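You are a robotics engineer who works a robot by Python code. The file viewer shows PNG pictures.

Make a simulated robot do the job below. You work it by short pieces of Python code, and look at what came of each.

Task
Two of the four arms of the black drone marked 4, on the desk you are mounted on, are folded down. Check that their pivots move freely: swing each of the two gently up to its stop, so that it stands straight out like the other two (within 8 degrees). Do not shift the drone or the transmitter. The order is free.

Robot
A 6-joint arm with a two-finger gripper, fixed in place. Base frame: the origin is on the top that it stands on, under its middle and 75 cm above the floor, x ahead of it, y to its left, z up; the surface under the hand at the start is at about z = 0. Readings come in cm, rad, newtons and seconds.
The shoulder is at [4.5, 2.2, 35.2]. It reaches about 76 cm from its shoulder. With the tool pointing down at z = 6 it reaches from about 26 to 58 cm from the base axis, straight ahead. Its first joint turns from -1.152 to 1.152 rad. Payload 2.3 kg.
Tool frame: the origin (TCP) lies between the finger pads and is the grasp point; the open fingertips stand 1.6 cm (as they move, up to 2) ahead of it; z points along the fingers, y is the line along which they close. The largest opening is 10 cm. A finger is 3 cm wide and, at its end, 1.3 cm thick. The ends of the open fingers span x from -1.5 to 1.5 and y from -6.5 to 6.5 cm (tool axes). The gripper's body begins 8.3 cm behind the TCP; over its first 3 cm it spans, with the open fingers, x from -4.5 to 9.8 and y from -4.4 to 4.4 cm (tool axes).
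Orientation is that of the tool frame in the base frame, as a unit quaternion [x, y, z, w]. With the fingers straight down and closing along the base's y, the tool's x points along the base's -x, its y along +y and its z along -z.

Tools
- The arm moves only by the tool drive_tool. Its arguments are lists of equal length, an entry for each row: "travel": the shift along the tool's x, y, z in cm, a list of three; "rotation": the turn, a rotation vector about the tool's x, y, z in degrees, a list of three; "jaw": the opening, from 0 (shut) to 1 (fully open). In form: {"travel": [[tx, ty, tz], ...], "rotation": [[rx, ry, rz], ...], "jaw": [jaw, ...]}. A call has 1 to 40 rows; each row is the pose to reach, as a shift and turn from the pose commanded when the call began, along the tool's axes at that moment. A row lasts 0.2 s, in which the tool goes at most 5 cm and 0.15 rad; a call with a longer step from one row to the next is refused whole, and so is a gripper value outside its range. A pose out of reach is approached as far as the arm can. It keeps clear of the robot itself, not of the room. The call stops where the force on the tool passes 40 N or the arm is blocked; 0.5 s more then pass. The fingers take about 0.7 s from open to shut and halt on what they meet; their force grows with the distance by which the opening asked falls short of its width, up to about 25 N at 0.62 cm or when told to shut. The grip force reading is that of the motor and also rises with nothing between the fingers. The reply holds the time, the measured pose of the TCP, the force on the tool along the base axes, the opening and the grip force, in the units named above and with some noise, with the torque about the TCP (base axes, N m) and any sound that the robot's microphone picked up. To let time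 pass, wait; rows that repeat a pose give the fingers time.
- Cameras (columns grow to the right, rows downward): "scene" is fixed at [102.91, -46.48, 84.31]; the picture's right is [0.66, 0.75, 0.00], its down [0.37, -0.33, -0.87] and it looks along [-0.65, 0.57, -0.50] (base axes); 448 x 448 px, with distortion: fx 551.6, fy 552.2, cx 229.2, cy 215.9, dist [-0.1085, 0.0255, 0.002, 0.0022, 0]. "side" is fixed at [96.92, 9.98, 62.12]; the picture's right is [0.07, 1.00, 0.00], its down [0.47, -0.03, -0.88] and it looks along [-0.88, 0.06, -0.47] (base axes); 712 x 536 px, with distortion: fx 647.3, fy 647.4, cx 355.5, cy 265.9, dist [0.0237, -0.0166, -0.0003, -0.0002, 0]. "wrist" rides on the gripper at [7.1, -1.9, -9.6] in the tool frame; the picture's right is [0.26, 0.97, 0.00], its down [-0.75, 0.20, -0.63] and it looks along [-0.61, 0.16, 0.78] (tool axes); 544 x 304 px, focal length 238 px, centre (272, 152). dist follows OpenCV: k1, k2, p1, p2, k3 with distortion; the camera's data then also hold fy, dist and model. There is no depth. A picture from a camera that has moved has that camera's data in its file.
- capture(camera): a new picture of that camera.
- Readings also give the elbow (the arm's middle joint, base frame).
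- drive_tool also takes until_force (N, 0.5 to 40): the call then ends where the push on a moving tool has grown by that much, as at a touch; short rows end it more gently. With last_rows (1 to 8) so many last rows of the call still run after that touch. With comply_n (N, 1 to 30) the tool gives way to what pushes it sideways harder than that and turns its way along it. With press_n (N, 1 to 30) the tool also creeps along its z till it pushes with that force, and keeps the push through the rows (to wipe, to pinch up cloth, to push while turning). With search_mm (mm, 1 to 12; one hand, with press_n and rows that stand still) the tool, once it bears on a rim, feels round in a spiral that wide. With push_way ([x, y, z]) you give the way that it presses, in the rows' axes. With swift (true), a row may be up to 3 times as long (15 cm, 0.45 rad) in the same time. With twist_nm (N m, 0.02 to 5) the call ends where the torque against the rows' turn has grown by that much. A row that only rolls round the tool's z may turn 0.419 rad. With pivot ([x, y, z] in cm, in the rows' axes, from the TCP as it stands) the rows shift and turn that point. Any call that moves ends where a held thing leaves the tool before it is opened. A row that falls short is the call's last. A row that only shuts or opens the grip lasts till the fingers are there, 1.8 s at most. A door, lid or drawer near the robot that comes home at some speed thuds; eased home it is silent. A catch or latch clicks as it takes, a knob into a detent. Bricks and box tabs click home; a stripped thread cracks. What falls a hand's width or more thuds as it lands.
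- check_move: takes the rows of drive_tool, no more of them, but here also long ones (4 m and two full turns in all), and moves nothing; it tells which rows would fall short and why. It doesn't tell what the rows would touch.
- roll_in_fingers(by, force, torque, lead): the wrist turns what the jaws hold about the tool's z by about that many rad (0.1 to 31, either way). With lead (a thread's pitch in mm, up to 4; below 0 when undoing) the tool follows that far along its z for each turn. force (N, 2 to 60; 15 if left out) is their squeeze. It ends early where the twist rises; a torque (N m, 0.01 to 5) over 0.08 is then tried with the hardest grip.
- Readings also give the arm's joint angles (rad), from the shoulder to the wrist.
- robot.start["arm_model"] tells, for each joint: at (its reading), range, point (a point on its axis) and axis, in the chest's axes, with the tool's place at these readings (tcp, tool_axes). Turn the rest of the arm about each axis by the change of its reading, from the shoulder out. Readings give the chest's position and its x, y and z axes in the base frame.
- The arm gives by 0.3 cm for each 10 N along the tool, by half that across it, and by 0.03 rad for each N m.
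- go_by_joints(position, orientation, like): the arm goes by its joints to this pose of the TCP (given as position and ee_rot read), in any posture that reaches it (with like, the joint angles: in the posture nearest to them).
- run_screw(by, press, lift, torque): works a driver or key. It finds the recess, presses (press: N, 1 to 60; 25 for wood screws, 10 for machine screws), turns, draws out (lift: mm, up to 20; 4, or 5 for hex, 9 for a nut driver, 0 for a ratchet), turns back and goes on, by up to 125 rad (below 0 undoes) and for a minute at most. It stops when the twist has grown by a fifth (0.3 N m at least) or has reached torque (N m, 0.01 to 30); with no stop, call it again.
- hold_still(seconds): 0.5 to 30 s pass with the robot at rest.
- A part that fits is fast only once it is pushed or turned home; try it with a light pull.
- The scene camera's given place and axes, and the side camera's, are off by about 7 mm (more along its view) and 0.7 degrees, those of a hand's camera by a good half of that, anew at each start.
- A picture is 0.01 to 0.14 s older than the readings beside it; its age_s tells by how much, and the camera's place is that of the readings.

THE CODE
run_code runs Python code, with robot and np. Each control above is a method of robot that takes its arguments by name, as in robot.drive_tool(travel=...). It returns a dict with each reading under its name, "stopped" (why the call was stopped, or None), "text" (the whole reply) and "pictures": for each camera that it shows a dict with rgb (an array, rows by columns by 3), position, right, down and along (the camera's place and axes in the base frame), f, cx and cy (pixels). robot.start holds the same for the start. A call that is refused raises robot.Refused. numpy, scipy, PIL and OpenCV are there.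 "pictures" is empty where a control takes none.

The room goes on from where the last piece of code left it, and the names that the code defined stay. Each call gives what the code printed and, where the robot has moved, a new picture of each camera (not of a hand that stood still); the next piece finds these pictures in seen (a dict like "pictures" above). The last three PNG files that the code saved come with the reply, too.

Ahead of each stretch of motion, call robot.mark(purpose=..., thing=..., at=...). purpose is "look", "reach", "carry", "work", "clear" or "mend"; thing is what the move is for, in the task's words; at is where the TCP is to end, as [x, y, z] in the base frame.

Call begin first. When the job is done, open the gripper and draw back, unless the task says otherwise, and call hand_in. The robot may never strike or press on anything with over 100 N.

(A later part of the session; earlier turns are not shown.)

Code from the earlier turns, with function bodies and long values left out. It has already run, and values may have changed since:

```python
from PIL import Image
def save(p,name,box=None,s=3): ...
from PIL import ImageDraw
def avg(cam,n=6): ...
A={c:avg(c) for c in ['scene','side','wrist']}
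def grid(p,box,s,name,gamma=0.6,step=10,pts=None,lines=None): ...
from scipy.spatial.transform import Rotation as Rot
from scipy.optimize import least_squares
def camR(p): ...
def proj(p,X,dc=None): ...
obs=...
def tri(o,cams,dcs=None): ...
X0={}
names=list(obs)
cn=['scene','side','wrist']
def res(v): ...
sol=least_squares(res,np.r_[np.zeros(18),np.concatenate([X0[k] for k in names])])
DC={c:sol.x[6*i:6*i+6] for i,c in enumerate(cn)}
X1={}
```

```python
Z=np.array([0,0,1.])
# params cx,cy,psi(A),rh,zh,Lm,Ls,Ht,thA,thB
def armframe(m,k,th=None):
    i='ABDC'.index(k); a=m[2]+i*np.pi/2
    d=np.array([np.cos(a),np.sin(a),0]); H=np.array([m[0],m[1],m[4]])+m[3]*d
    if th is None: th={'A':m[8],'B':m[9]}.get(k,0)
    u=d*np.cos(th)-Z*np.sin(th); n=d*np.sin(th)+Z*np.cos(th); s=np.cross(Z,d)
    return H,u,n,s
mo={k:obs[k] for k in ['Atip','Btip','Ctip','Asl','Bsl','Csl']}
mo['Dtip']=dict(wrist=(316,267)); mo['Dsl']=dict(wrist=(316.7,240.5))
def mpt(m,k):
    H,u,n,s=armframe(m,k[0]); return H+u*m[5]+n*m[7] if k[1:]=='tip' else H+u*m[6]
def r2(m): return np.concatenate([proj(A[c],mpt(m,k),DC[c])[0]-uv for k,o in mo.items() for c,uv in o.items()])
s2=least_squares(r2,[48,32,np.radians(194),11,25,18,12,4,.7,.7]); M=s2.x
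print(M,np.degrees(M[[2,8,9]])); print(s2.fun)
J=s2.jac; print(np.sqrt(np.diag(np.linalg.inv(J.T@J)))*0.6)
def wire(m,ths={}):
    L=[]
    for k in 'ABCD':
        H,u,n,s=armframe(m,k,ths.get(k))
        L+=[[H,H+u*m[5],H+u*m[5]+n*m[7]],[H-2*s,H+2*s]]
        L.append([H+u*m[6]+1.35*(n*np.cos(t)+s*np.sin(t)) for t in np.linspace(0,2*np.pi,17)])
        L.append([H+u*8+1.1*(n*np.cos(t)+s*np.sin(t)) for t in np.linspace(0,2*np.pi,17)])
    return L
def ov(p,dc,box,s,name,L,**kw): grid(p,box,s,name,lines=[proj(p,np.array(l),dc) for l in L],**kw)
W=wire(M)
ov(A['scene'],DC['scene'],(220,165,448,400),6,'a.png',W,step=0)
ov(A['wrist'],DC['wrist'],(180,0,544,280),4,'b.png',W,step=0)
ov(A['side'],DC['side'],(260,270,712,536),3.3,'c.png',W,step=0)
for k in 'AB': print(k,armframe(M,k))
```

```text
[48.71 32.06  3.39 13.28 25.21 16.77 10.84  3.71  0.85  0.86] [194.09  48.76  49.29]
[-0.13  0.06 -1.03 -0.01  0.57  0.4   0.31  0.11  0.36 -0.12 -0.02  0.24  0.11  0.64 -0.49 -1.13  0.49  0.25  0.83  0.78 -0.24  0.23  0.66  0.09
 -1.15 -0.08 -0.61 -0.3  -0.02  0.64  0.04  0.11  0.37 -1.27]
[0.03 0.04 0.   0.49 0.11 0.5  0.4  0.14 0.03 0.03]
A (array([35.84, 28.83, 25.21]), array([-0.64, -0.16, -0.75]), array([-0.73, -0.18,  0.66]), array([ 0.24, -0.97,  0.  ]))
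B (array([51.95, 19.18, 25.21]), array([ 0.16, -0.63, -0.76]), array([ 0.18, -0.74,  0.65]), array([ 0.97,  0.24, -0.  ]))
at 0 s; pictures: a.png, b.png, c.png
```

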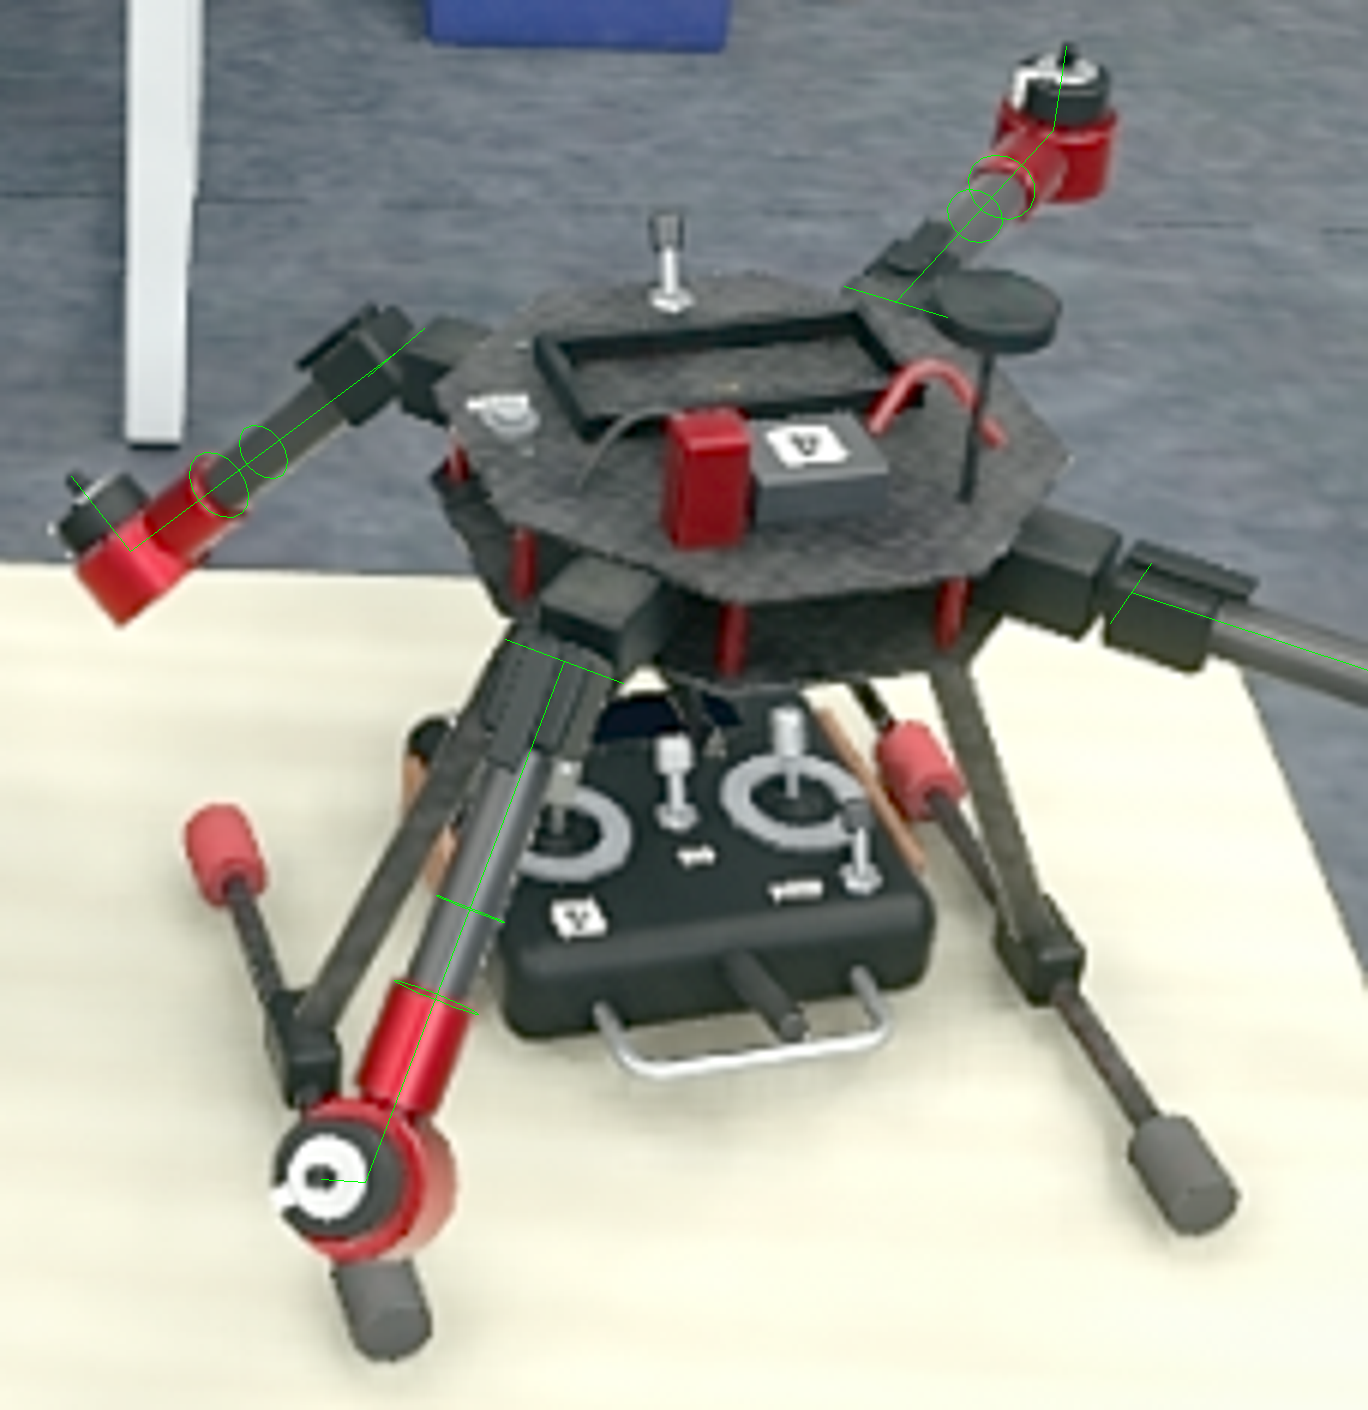

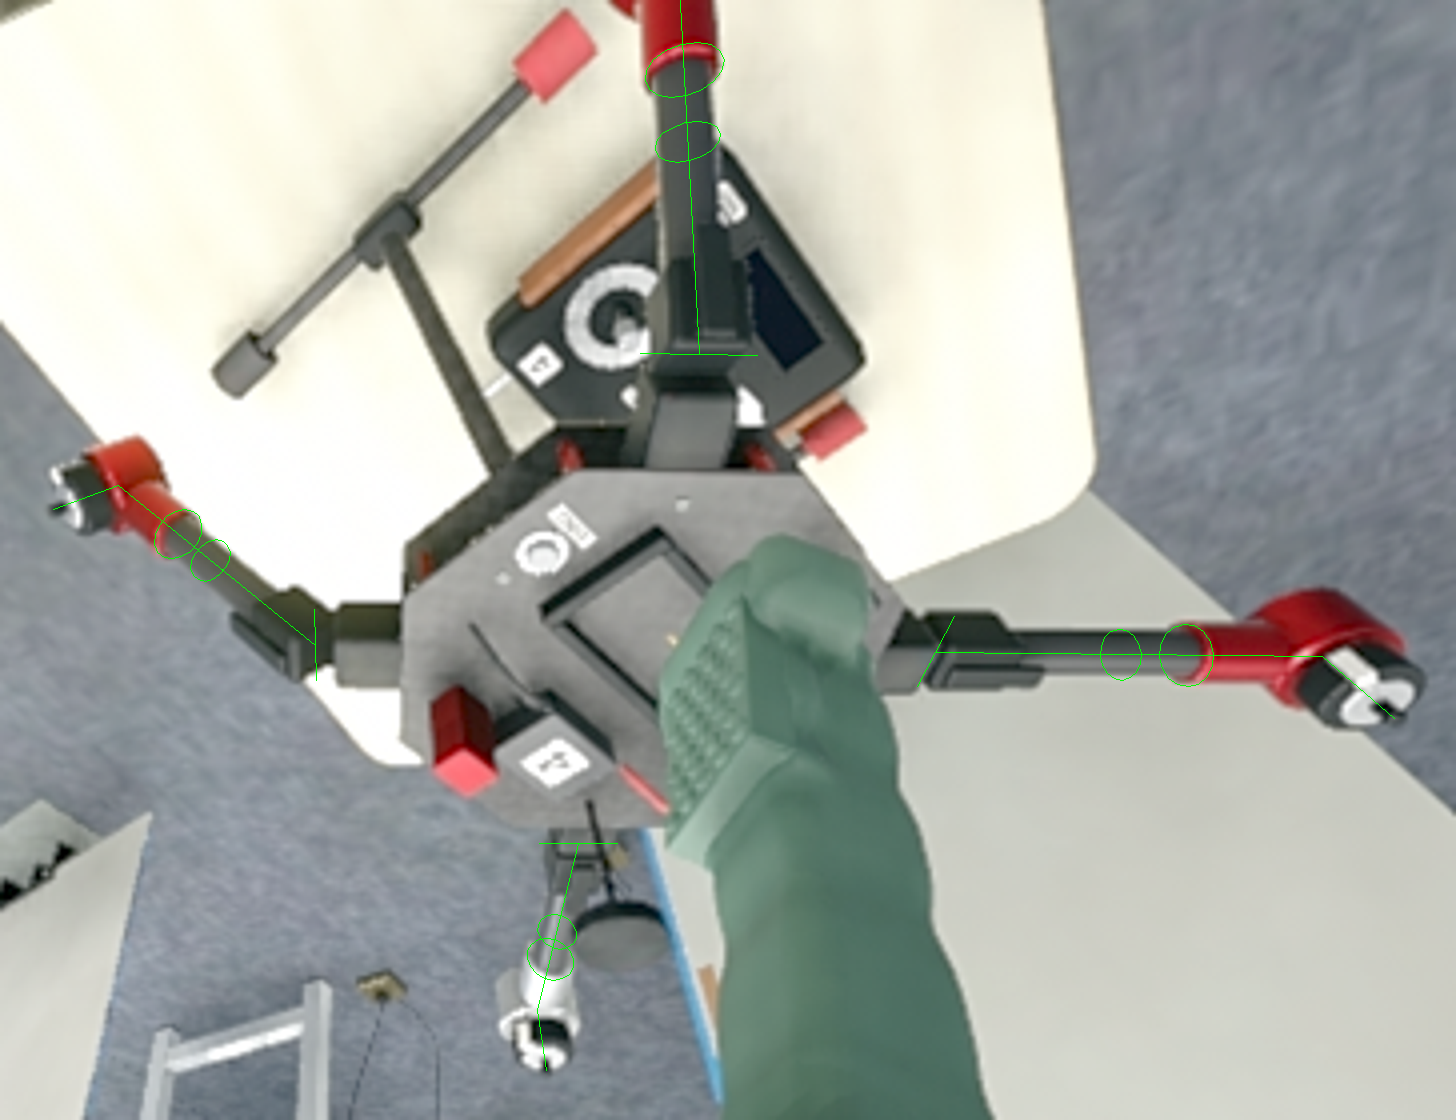

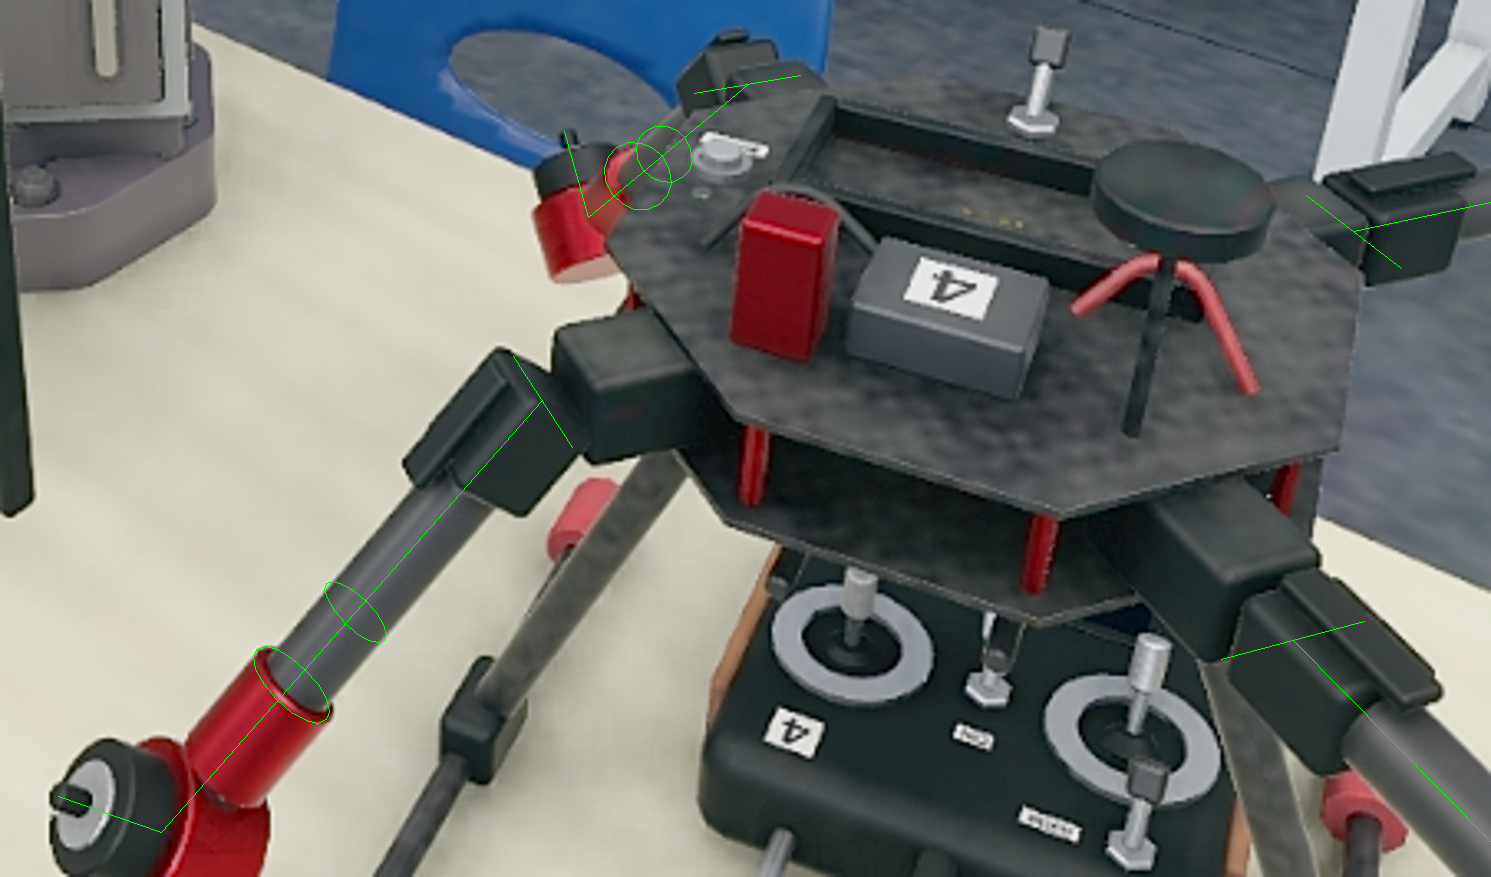

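```python
for k,o in dict(monTop=dict(scene=(180.5,213),side=(251,201)),monBot=dict(scene=(187,343),side=(269,423)),monLab=dict(scene=(57.5,259),side=(120,227.5))).items(): print(k,tri(o,A,DC))
grid(A['side'],(370,355,490,440),11,'a.png',gamma=0.45)
grid(A['side'],(590,300,712,520),6.5,'b.png',gamma=0.45)
ims=[]
for i,(c,box,s) in enumerate([('scene',(262,205,307,245),14),('scene',(385,243,435,283),14),('wrist',(230,140,290,180),11),('wrist',(330,50,380,125),9)]):
    grid(A[c],box,s,'/tmp/t%d.png'%i,gamma=0.45); ims.append(Image.open('/tmp/t%d.png'%i))
im=Image.new('RGB',(1400,1260))
for q,xy in zip(ims,[(0,0),(680,0),(0,580),(720,580)]): im.paste(q,xy)
im.save('c.png')
```

```text
monTop (array([33.62,  3.39, 36.22]), array([ 0.02,  0.62,  0.1 , -0.35]))
monBot (array([33.21,  3.45,  5.57]), array([-0.27, -0.92, -0.1 ,  0.57]))
monLab (array([ 19.28, -14.92,  27.15]), array([ 0.15,  1.45,  0.26, -0.98]))
at 0 s; pictures: t2.png, t3.png, c.png
```

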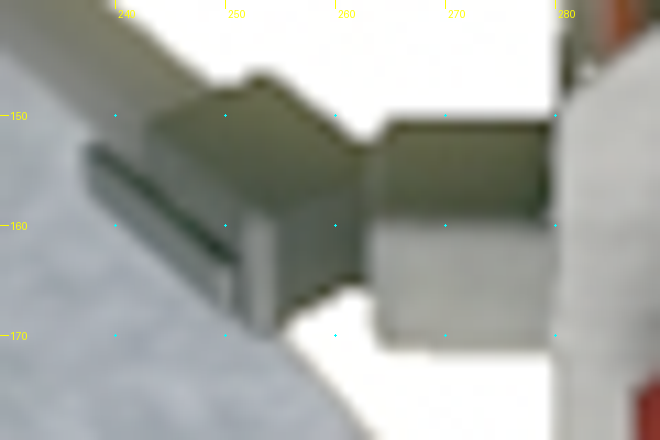

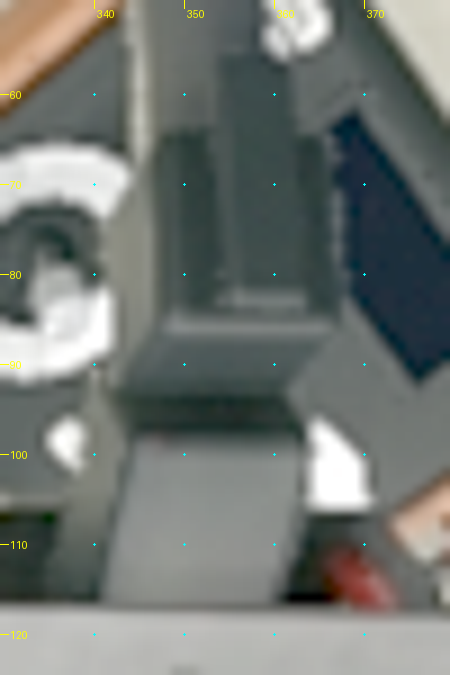

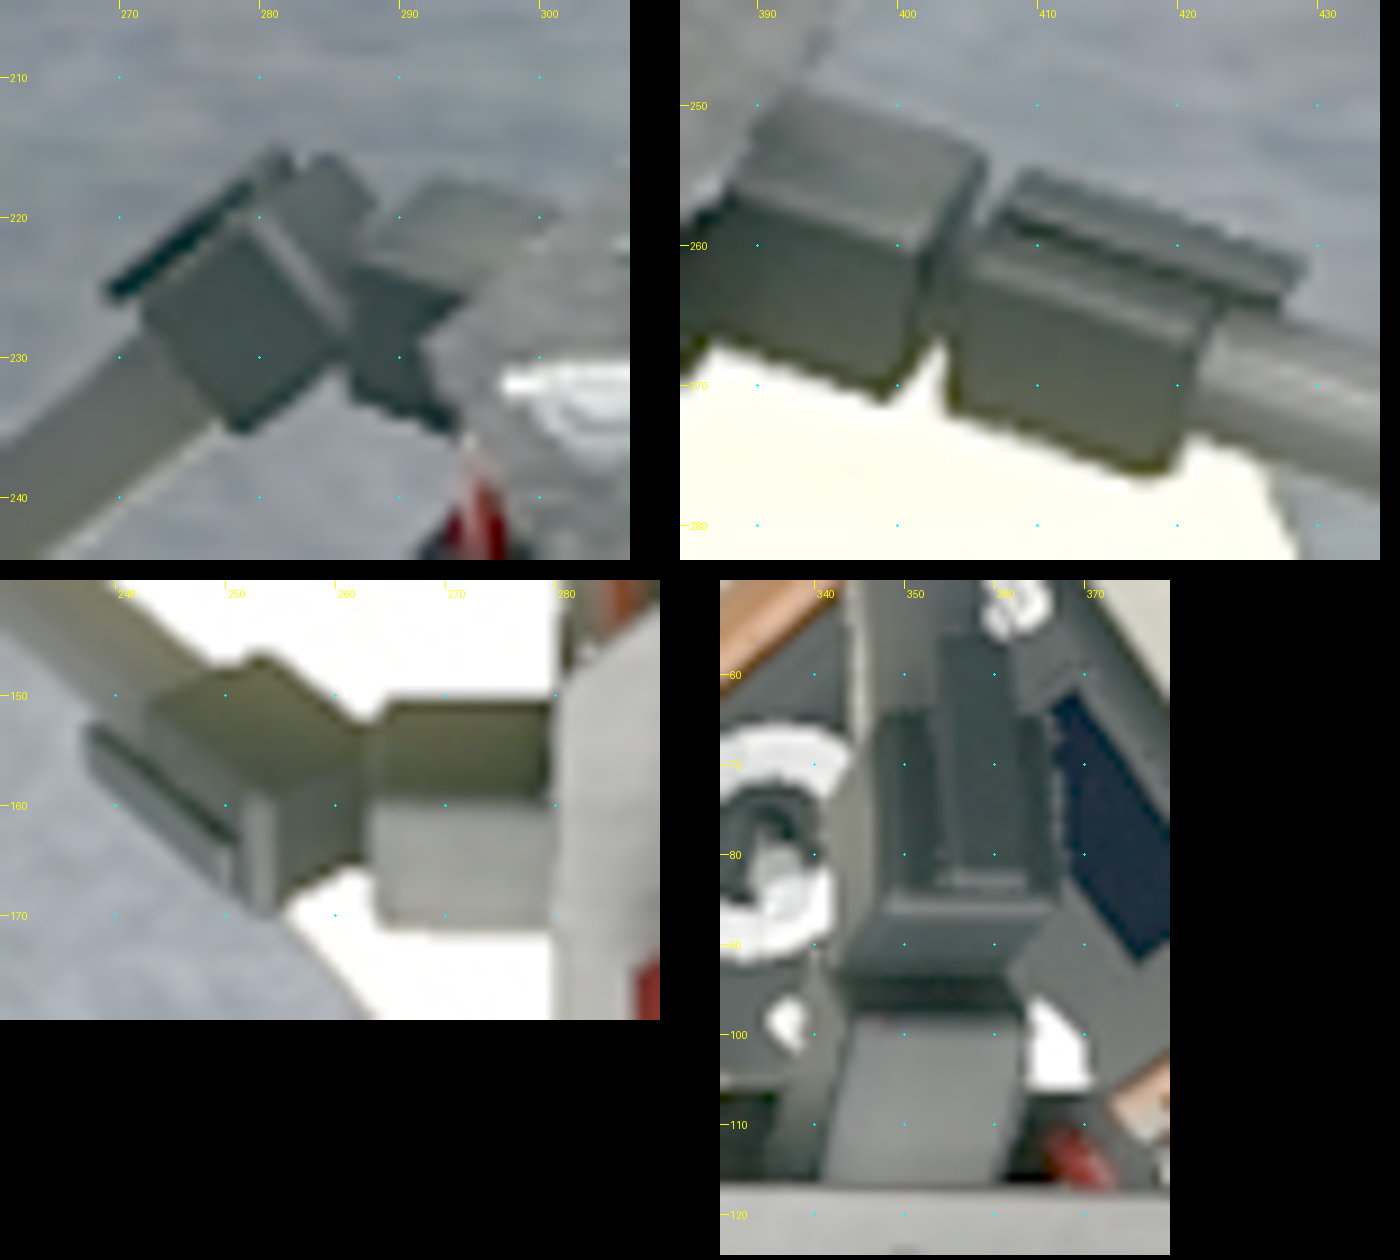

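View /workdir/runs/start0/a.png

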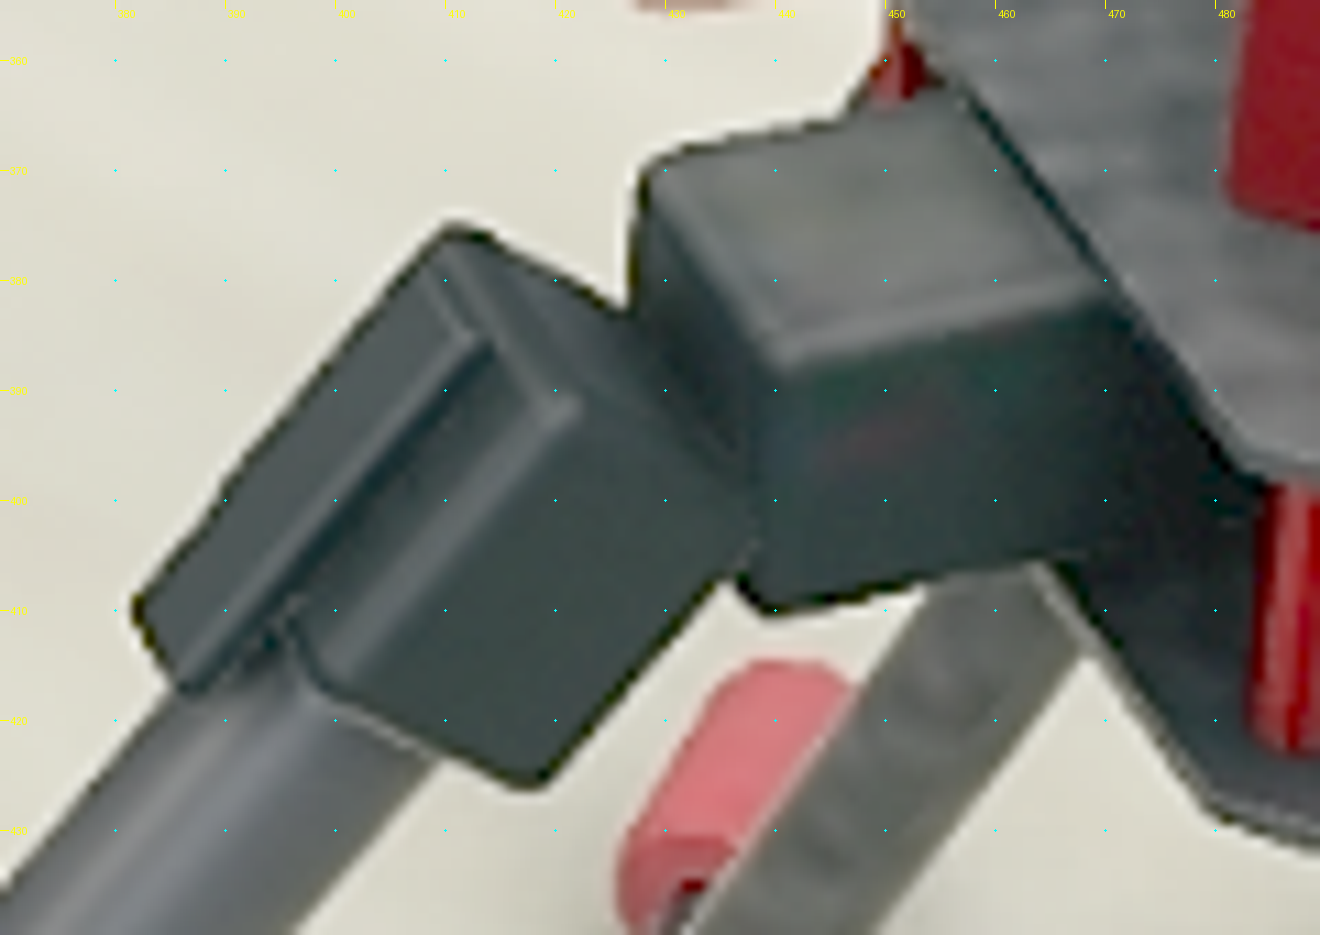

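View /workdir/runs/start0/b.png

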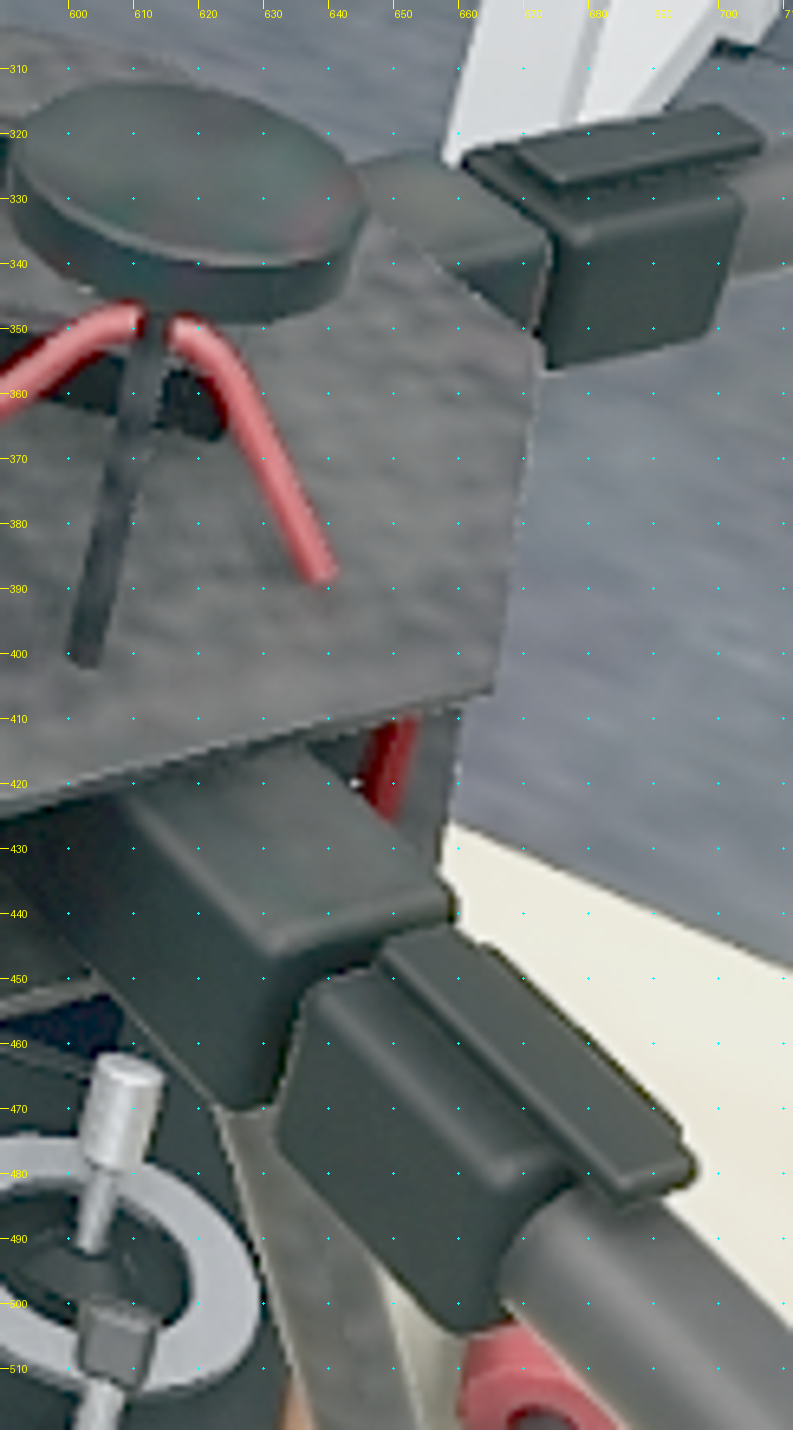

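```python
cor=[('side','B',0,1,1,420.7,391.3),('side','B',0,-1,1,411,375.5),('side','B',1,1,1,399.5,416.3),('side','B',1,1,-1,417.7,426),('side','B',0,1,-1,437.5,402.5),
('side','D',0,-1,1,638,452),('side','D',1,-1,1,666.5,480),('side','D',1,-1,-1,660.5,504.5),('side','D',0,-1,-1,632.5,474.5),
('side','C',0,-1,1,676.5,335),('side','C',1,-1,1,703,330),('side','C',1,-1,-1,698,350.5),('side','C',0,-1,-1,673.7,356),('side','C',0,1,1,661,323.7),
('scene','A',0,1,1,279.3,220),('scene','A',1,1,1,271.5,226),('scene','A',1,1,-1,278.7,235.3),('scene','A',0,1,-1,286,229),('scene','A',0,-1,1,285,215.7),
('scene','D',0,-1,1,405,261.5),('scene','D',1,-1,1,421.3,266.5),('scene','D',1,-1,-1,419.3,276.5),('scene','D',0,-1,-1,403.3,271.5),
('wrist','B',0,-1,1,253.3,158.7),('wrist','B',0,1,1,253.3,170),('wrist','B',1,-1,1,242.7,151),('wrist','B',1,-1,-1,253,146.3),('wrist','B',0,-1,-1,263,153),
('wrist','A',0,1,1,347.7,85.7),('wrist','A',0,-1,1,366.7,85.7),('wrist','A',1,1,1,346.5,64.3),('wrist','A',1,-1,1,365.7,64.5),('wrist','A',0,1,-1,341.3,93)]
# m: cx,cy,psi,rh,zh,Lm,Ls,Ht,thA,thB,h,b0,b1,w,hb
def apt(m,k,L,sv=0,nv=0,th=None):
    H,u,n,s=armframe(m,k,th); return H+u*L+s*sv+n*(nv+m[10])
def mpt(m,k): return apt(m,k[0],m[5],0,m[7]) if k[1:]=='tip' else apt(m,k[0],m[6])
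free=[k for k in names if k not in mo]
def r3(v):
    m=v[:15]; dcs={c:v[15+6*i:21+6*i] for i,c in enumerate(cn)}; Xs=v[33:].reshape(-1,3); r=[]
    for k,o in mo.items():
        for c,uv in o.items(): r+=list((proj(A[c],mpt(m,k),dcs[c])[0]-uv)/.6)
    for c,k,i,ss,nn,u,w in cor: r+=list((proj(A[c],apt(m,k,m[11+i],ss*m[13],nn*m[14]),dcs[c])[0]-(u,w))/.6)
    for k,X in zip(free,Xs):
        for c,uv in obs[k].items(): r+=list((proj(A[c],X,dcs[c])[0]-uv)/0.6)
    for c in cn:
        s=0.55 if c=='wrist' else 1
        r+=list(dcs[c][:3]/(np.array([.4,.4,.7])*s))+list(dcs[c][3:]/(np.radians(.45)*s))
    return np.array(r)
v0=np.r_[M,0,0,3,1.3,1.3,np.concatenate([DC[c] for c in cn]),np.concatenate([X1[k] for k in free])]
s3=least_squares(r3,v0); M=s3.x[:15]; DC={c:s3.x[15+6*i:21+6*i] for i,c in enumerate(cn)}
print(M,np.degrees(M[[2,8,9]])); sd=np.sqrt(np.diag(np.linalg.inv(s3.jac.T@s3.jac)))[:15]; print(sd,np.degrees(sd[[2,8,9]])); print(np.sqrt(np.mean(s3.fun**2)),np.abs(s3.fun).max())
for c in cn: print(c,DC[c][:3],np.degrees(DC[c][3:]))
print(dict(zip(free,s3.x[33:].reshape(-1,3))))
def wire(m,ths={}):
    L=[]
    for k in 'ABCD':
        th=ths.get(k); f=lambda *a:apt(m,k,*a,th=th)
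        L+=[[f(0),f(m[5]),f(m[5],0,m[7])],[f(0,-2.5,-m[10]),f(0,2.5,-m[10])]]
        L.append([f(m[6],1.35*np.sin(t),1.35*np.cos(t)) for t in np.linspace(0,2*np.pi,17)])
        for b in m[11:13]: L.append([f(b,a*m[13],c*m[14]) for a,c in [(1,1),(1,-1),(-1,-1),(-1,1),(1,1)]])
    return L
W=wire(M)
ov(A['scene'],DC['scene'],(220,165,448,400),6,'a.png',W,step=0)
ov(A['side'],DC['side'],(260,270,712,536),3.3,'c.png',W,step=0)
for k in 'AB': print(k,armframe(M,k))
```

```text
[48.57 31.8   3.39 13.4  25.19 16.58 10.68  3.71  0.85  0.86 -0.01 -0.37  2.61  1.2   1.17] [194.1   48.86  49.46]
[0.26 0.25 0.   0.11 0.3  0.15 0.11 0.07 0.01 0.01 0.07 0.08 0.09 0.02 0.02] [0.17 0.36 0.32]
0.7919644330086497 2.967915758009667
scene [ 0.21 -0.19 -0.03] [ 0.11  0.15 -0.23]
side [-0.11  0.08 -0.01] [ 0.08 -0.06 -0.08]
wrist [-0.02 -0.05 -0.01] [-0.29  0.09 -0.02]
{'lab': array([52.43, 29.54, 28.83]), 'btn': array([43.48, 25.68, 27.55]), 'led': array([45.04, 24.77, 27.16]), 'redbox': array([51.77, 25.25, 30.89]), 'txlab': array([45.29, 29.72,  5.  ]), 'gps': array([56.22, 33.02, 34.34]), 'sw': array([40.93, 36.41, 29.89]), 'footRL': array([31.1 , 25.22,  1.94]), 'footGL': array([51.24, 13.28,  1.58]), 'footRR': array([46.12, 50.45,  0.87]), 'gpsfoot': array([56.26, 33.12, 26.95]), 'cable': array([47.6 , 24.32, 27.08])}
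A (array([35.58, 28.54, 25.19]), array([-0.64, -0.16, -0.75]), array([-0.73, -0.18,  0.66]), array([ 0.24, -0.97,  0.  ]))
B (array([51.84, 18.81, 25.19]), array([ 0.16, -0.63, -0.76]), array([ 0.19, -0.74,  0.65]), array([ 0.97,  0.24, -0.  ]))
at 0 s; pictures: a.png, c.png
```

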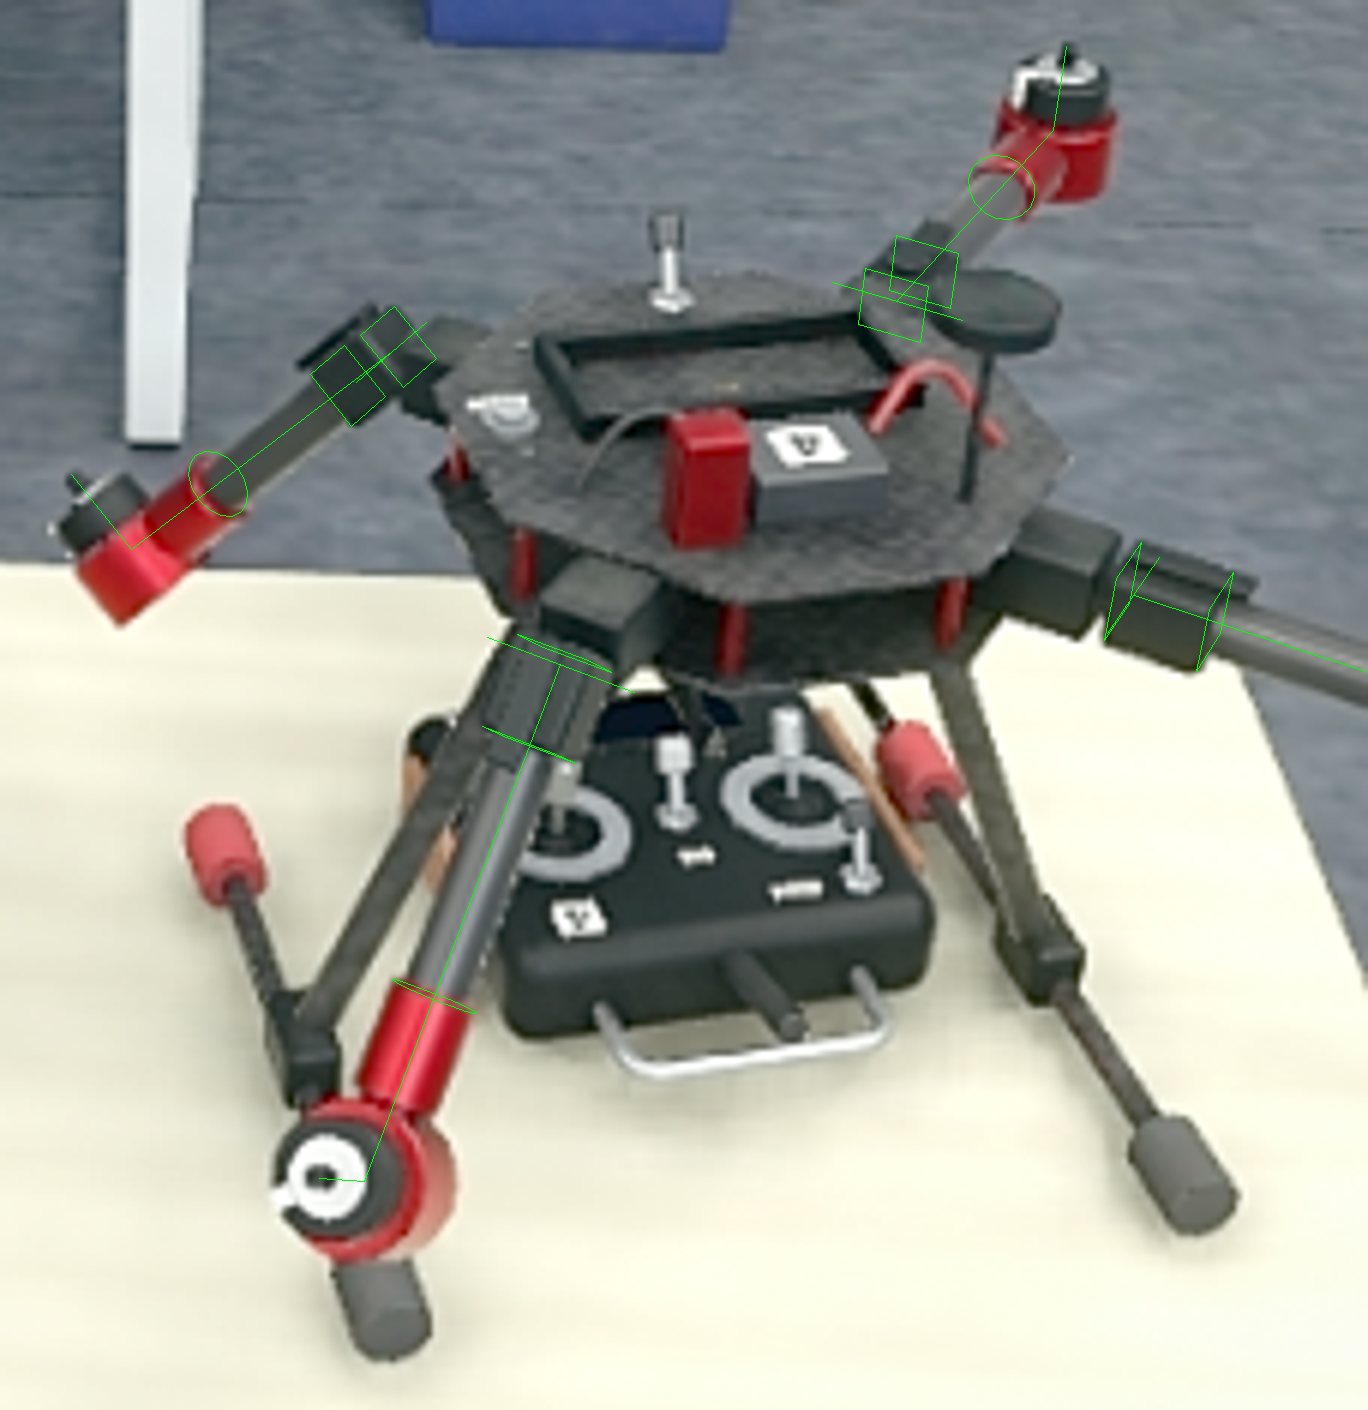

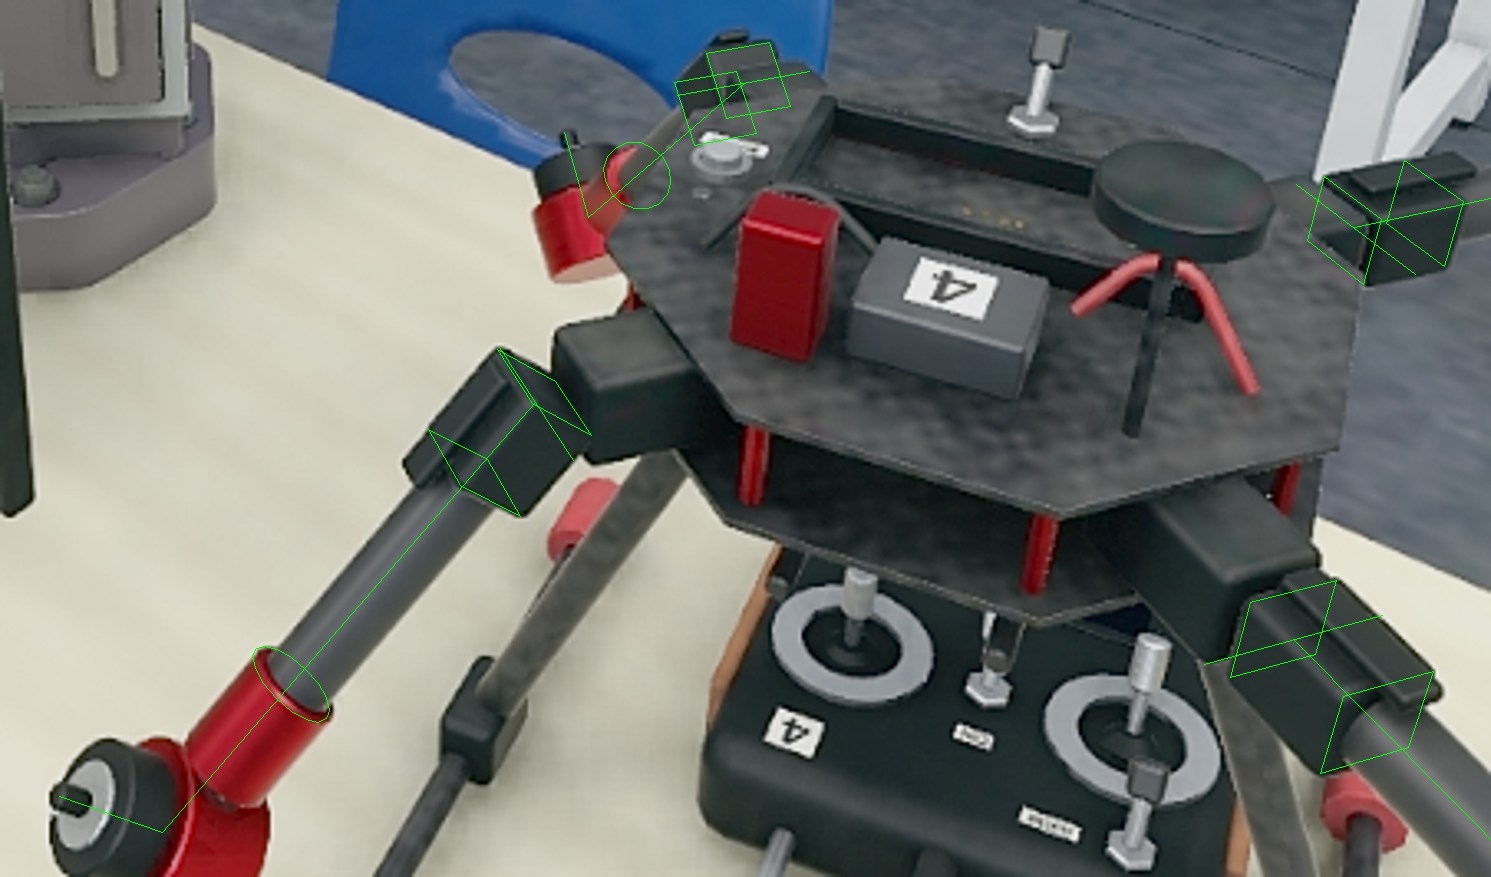

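```python
from scipy.spatial.transform import Slerp
am=robot.start['arm_model']; chest=np.array(robot.start['chest position'])
def fk(q):
    R=np.eye(3); t=np.zeros(3); pts=[]
    for i in range(7):
        p=np.array(am['point'][i]); a=np.array(am['axis'][i]); pts.append(R@p+t+chest)
        if np.linalg.norm(a)>0:
            Ri=Rot.from_rotvec(a/np.linalg.norm(a)*(q[i]-am['at'][i])).as_matrix()
            t=t+R@(p-Ri@p); R=R@Ri
    return R@np.array(am['tcp'])+t+chest, R@np.array(am['tool_axes']).T, np.array(pts)
def ik(p,R,q0):
    f=lambda q:np.r_[fk(q)[0]-p,20*Rot.from_matrix(fk(q)[1]@R.T).as_rotvec(),q[2],1e-3*(q-q0)]
    return least_squares(f,q0).x
SK=np.radians(24); LG=12.1
def gpose(m,k,th=None,back=0,L=None,sk=None,side=0):
    H,u,n,s=armframe(m,k,th); sk=SK if sk is None else sk
    z=-n*np.cos(sk)+u*np.sin(sk); x=u*np.cos(sk)+n*np.sin(sk); y=np.cross(z,x)
    return H+u*(LG if L is None else L)-back*z+side*s, np.c_[x,y,z]
mon=np.array([np.array([33.6,3.4,0])+t*np.array([-.66,-.75,0])+[0,0,z] for t in np.arange(0,50,1.) for z in np.arange(5,37.5,1.)])
def clear(q):
    p,R,pts=fk(q); S=np.concatenate([np.linspace(pts[i],pts[j],12) for i,j in [(1,3),(3,4),(4,5)]]+[np.linspace(pts[5],p,12),[p+R@[9.8,0,-10]]])
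    return np.linalg.norm(S[:,None]-mon[None],axis=2).min()
q=np.array(robot.start['joint angles'])
for k in 'AB':
    for th,b in [(None,7),(None,0),(0.4,0),(0,0),(0,7)]:
        p,R=gpose(M,k,th,b); q=ik(p,R,q); print(k,th,b,p,R[:,2],q,'monitor',round(clear(q),1))
CMD=[np.array(robot.start['position'],float),Rot.from_quat(robot.start['ee_rot']).as_matrix()]
def rows(poses,base=None):
    p0,R0=base or CMD
    return dict(travel=[(R0.T@(p-p0)).tolist() for p,R in poses],rotation=[np.degrees(Rot.from_matrix(R0.T@R).as_rotvec()).tolist() for p,R in poses])
def ease(n):
    t=np.arange(1,n+1)/n; return (1-np.cos(np.pi*t))/2
def bez(P,t):
    P=[np.array(a,float) for a in P]
    while len(P)>1: P=[(1-t)*a+t*b for a,b in zip(P,P[1:])]
    return P[0]
def curve(P,R0,R1,n,rot=lambda t:t):
    sl=Slerp([0,1],Rot.from_matrix([R0,R1])); return [(bez(P,t),sl(float(np.clip(rot(t),0,1))).as_matrix()) for t in ease(n)]
def steps(poses):
    ps=[tuple(CMD)]+list(poses)
    return max(np.linalg.norm(a[0]-b[0]) for a,b in zip(ps,ps[1:])),max(Rot.from_matrix(a[1].T@b[1]).magnitude() for a,b in zip(ps,ps[1:]))
pp,Rp=gpose(M,'A',back=6)
path=curve([CMD[0],pp-8*Rp[:,2]+[2,0,2],pp],CMD[1],Rp,12)
jaws=list(1-0.5*ease(12))
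print(steps(path)); print(robot.check_move(**rows(path),jaw=jaws)['text'])
q=np.array(robot.start['joint angles'])
for p,R in path: q=ik(p,R,q); print(p,q,round(clear(q),1))
```

```text
A None 7 [25.01 25.88 22.43] [ 0.41  0.1  -0.91] [-0.97  0.3   0.    2.41 -1.25  0.3   1.91] monitor 23.6
A None 0 [27.86 26.6  16.08] [ 0.41  0.1  -0.91] [-0.91  0.58 -0.    2.35 -2.05  0.29  2.68] monitor 23.3
A 0.4 0 [24.77 25.82 20.48] [-0.02 -0.   -1.  ] [-0.8   0.46  0.    2.09 -3.12 -0.6   3.68] monitor 22.7
A 0 0 [23.85 25.59 25.19] [-0.39 -0.1  -0.91] [-0.71  0.55 -0.    1.76 -2.95 -1.22  3.5 ] monitor 22.0
A 0 7 [26.61 26.28 31.59] [-0.39 -0.1  -0.91] [-0.68  0.53  0.    1.5  -2.97 -1.49  3.53] monitor 21.8
B None 7 [54.49  8.26 22.32] [-0.1   0.42 -0.9 ] [ 0.01  1.11 -0.    0.76 -2.71 -1.41  1.22] monitor 7.3
B None 0 [53.75 11.18 16.  ] [-0.1   0.42 -0.9 ] [-0.04  1.17 -0.    0.89 -2.68 -1.22  1.17] monitor 6.2
B 0.4 0 [54.55  8.   20.48] [ 0.   -0.02 -1.  ] [-0.15  1.02  0.    0.94 -3.16 -1.18  1.49] monitor 10.8
B 0 0 [54.79  7.07 25.19] [ 0.1  -0.39 -0.91] [-0.29  0.97  0.    0.91 -3.58 -1.3   1.74] monitor 13.5
B 0 7 [54.09  9.84 31.59] [ 0.1  -0.39 -0.91] [-0.34  0.95 -0.    0.7  -3.56 -1.54  1.69] monitor 14.6
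(np.float64(3.8634272266320777), 0.06440331870968939)
every row is in reach
[32.46 16.54 45.8 ] [-0.47  0.15 -0.    1.41 -0.    1.58  0.47] 15.9
[31.64 17.4  44.28] [-0.51  0.12  0.    1.51 -0.01  1.49  0.49] 15.9
[30.44 18.68 41.91] [-0.57  0.08 -0.    1.65 -0.03  1.35  0.53] 16.4
[29.07 20.2  38.95] [-0.64  0.06 -0.    1.81 -0.05  1.18  0.59] 17.5
[27.73 21.74 35.67] [-0.71  0.05 -0.    1.96 -0.1   0.99  0.67] 19.3
[26.62 23.14 32.36] [-0.79  0.08 -0.    2.09 -0.17  0.8   0.78] 20.9
[25.83 24.26 29.25] [-0.85  0.12 -0.    2.2  -0.28  0.62  0.91] 22.3
[25.4  25.07 26.55] [-0.9   0.18  0.    2.28 -0.46  0.47  1.11] 23.2
[25.26 25.57 24.37] [-0.93  0.24 -0.    2.34 -0.73  0.36  1.38] 23.4
[25.29 25.84 22.79] [-0.95  0.29  0.    2.38 -1.04  0.3   1.7 ] 23.5
[25.38 25.95 21.84] [-0.96  0.33 -0.    2.4  -1.29  0.29  1.94] 23.5
[25.42 25.99 21.52] [-0.96  0.34  0.    2.41 -1.37  0.28  2.03] 23.5
at 0 s; pictures: scene, wrist, side
```

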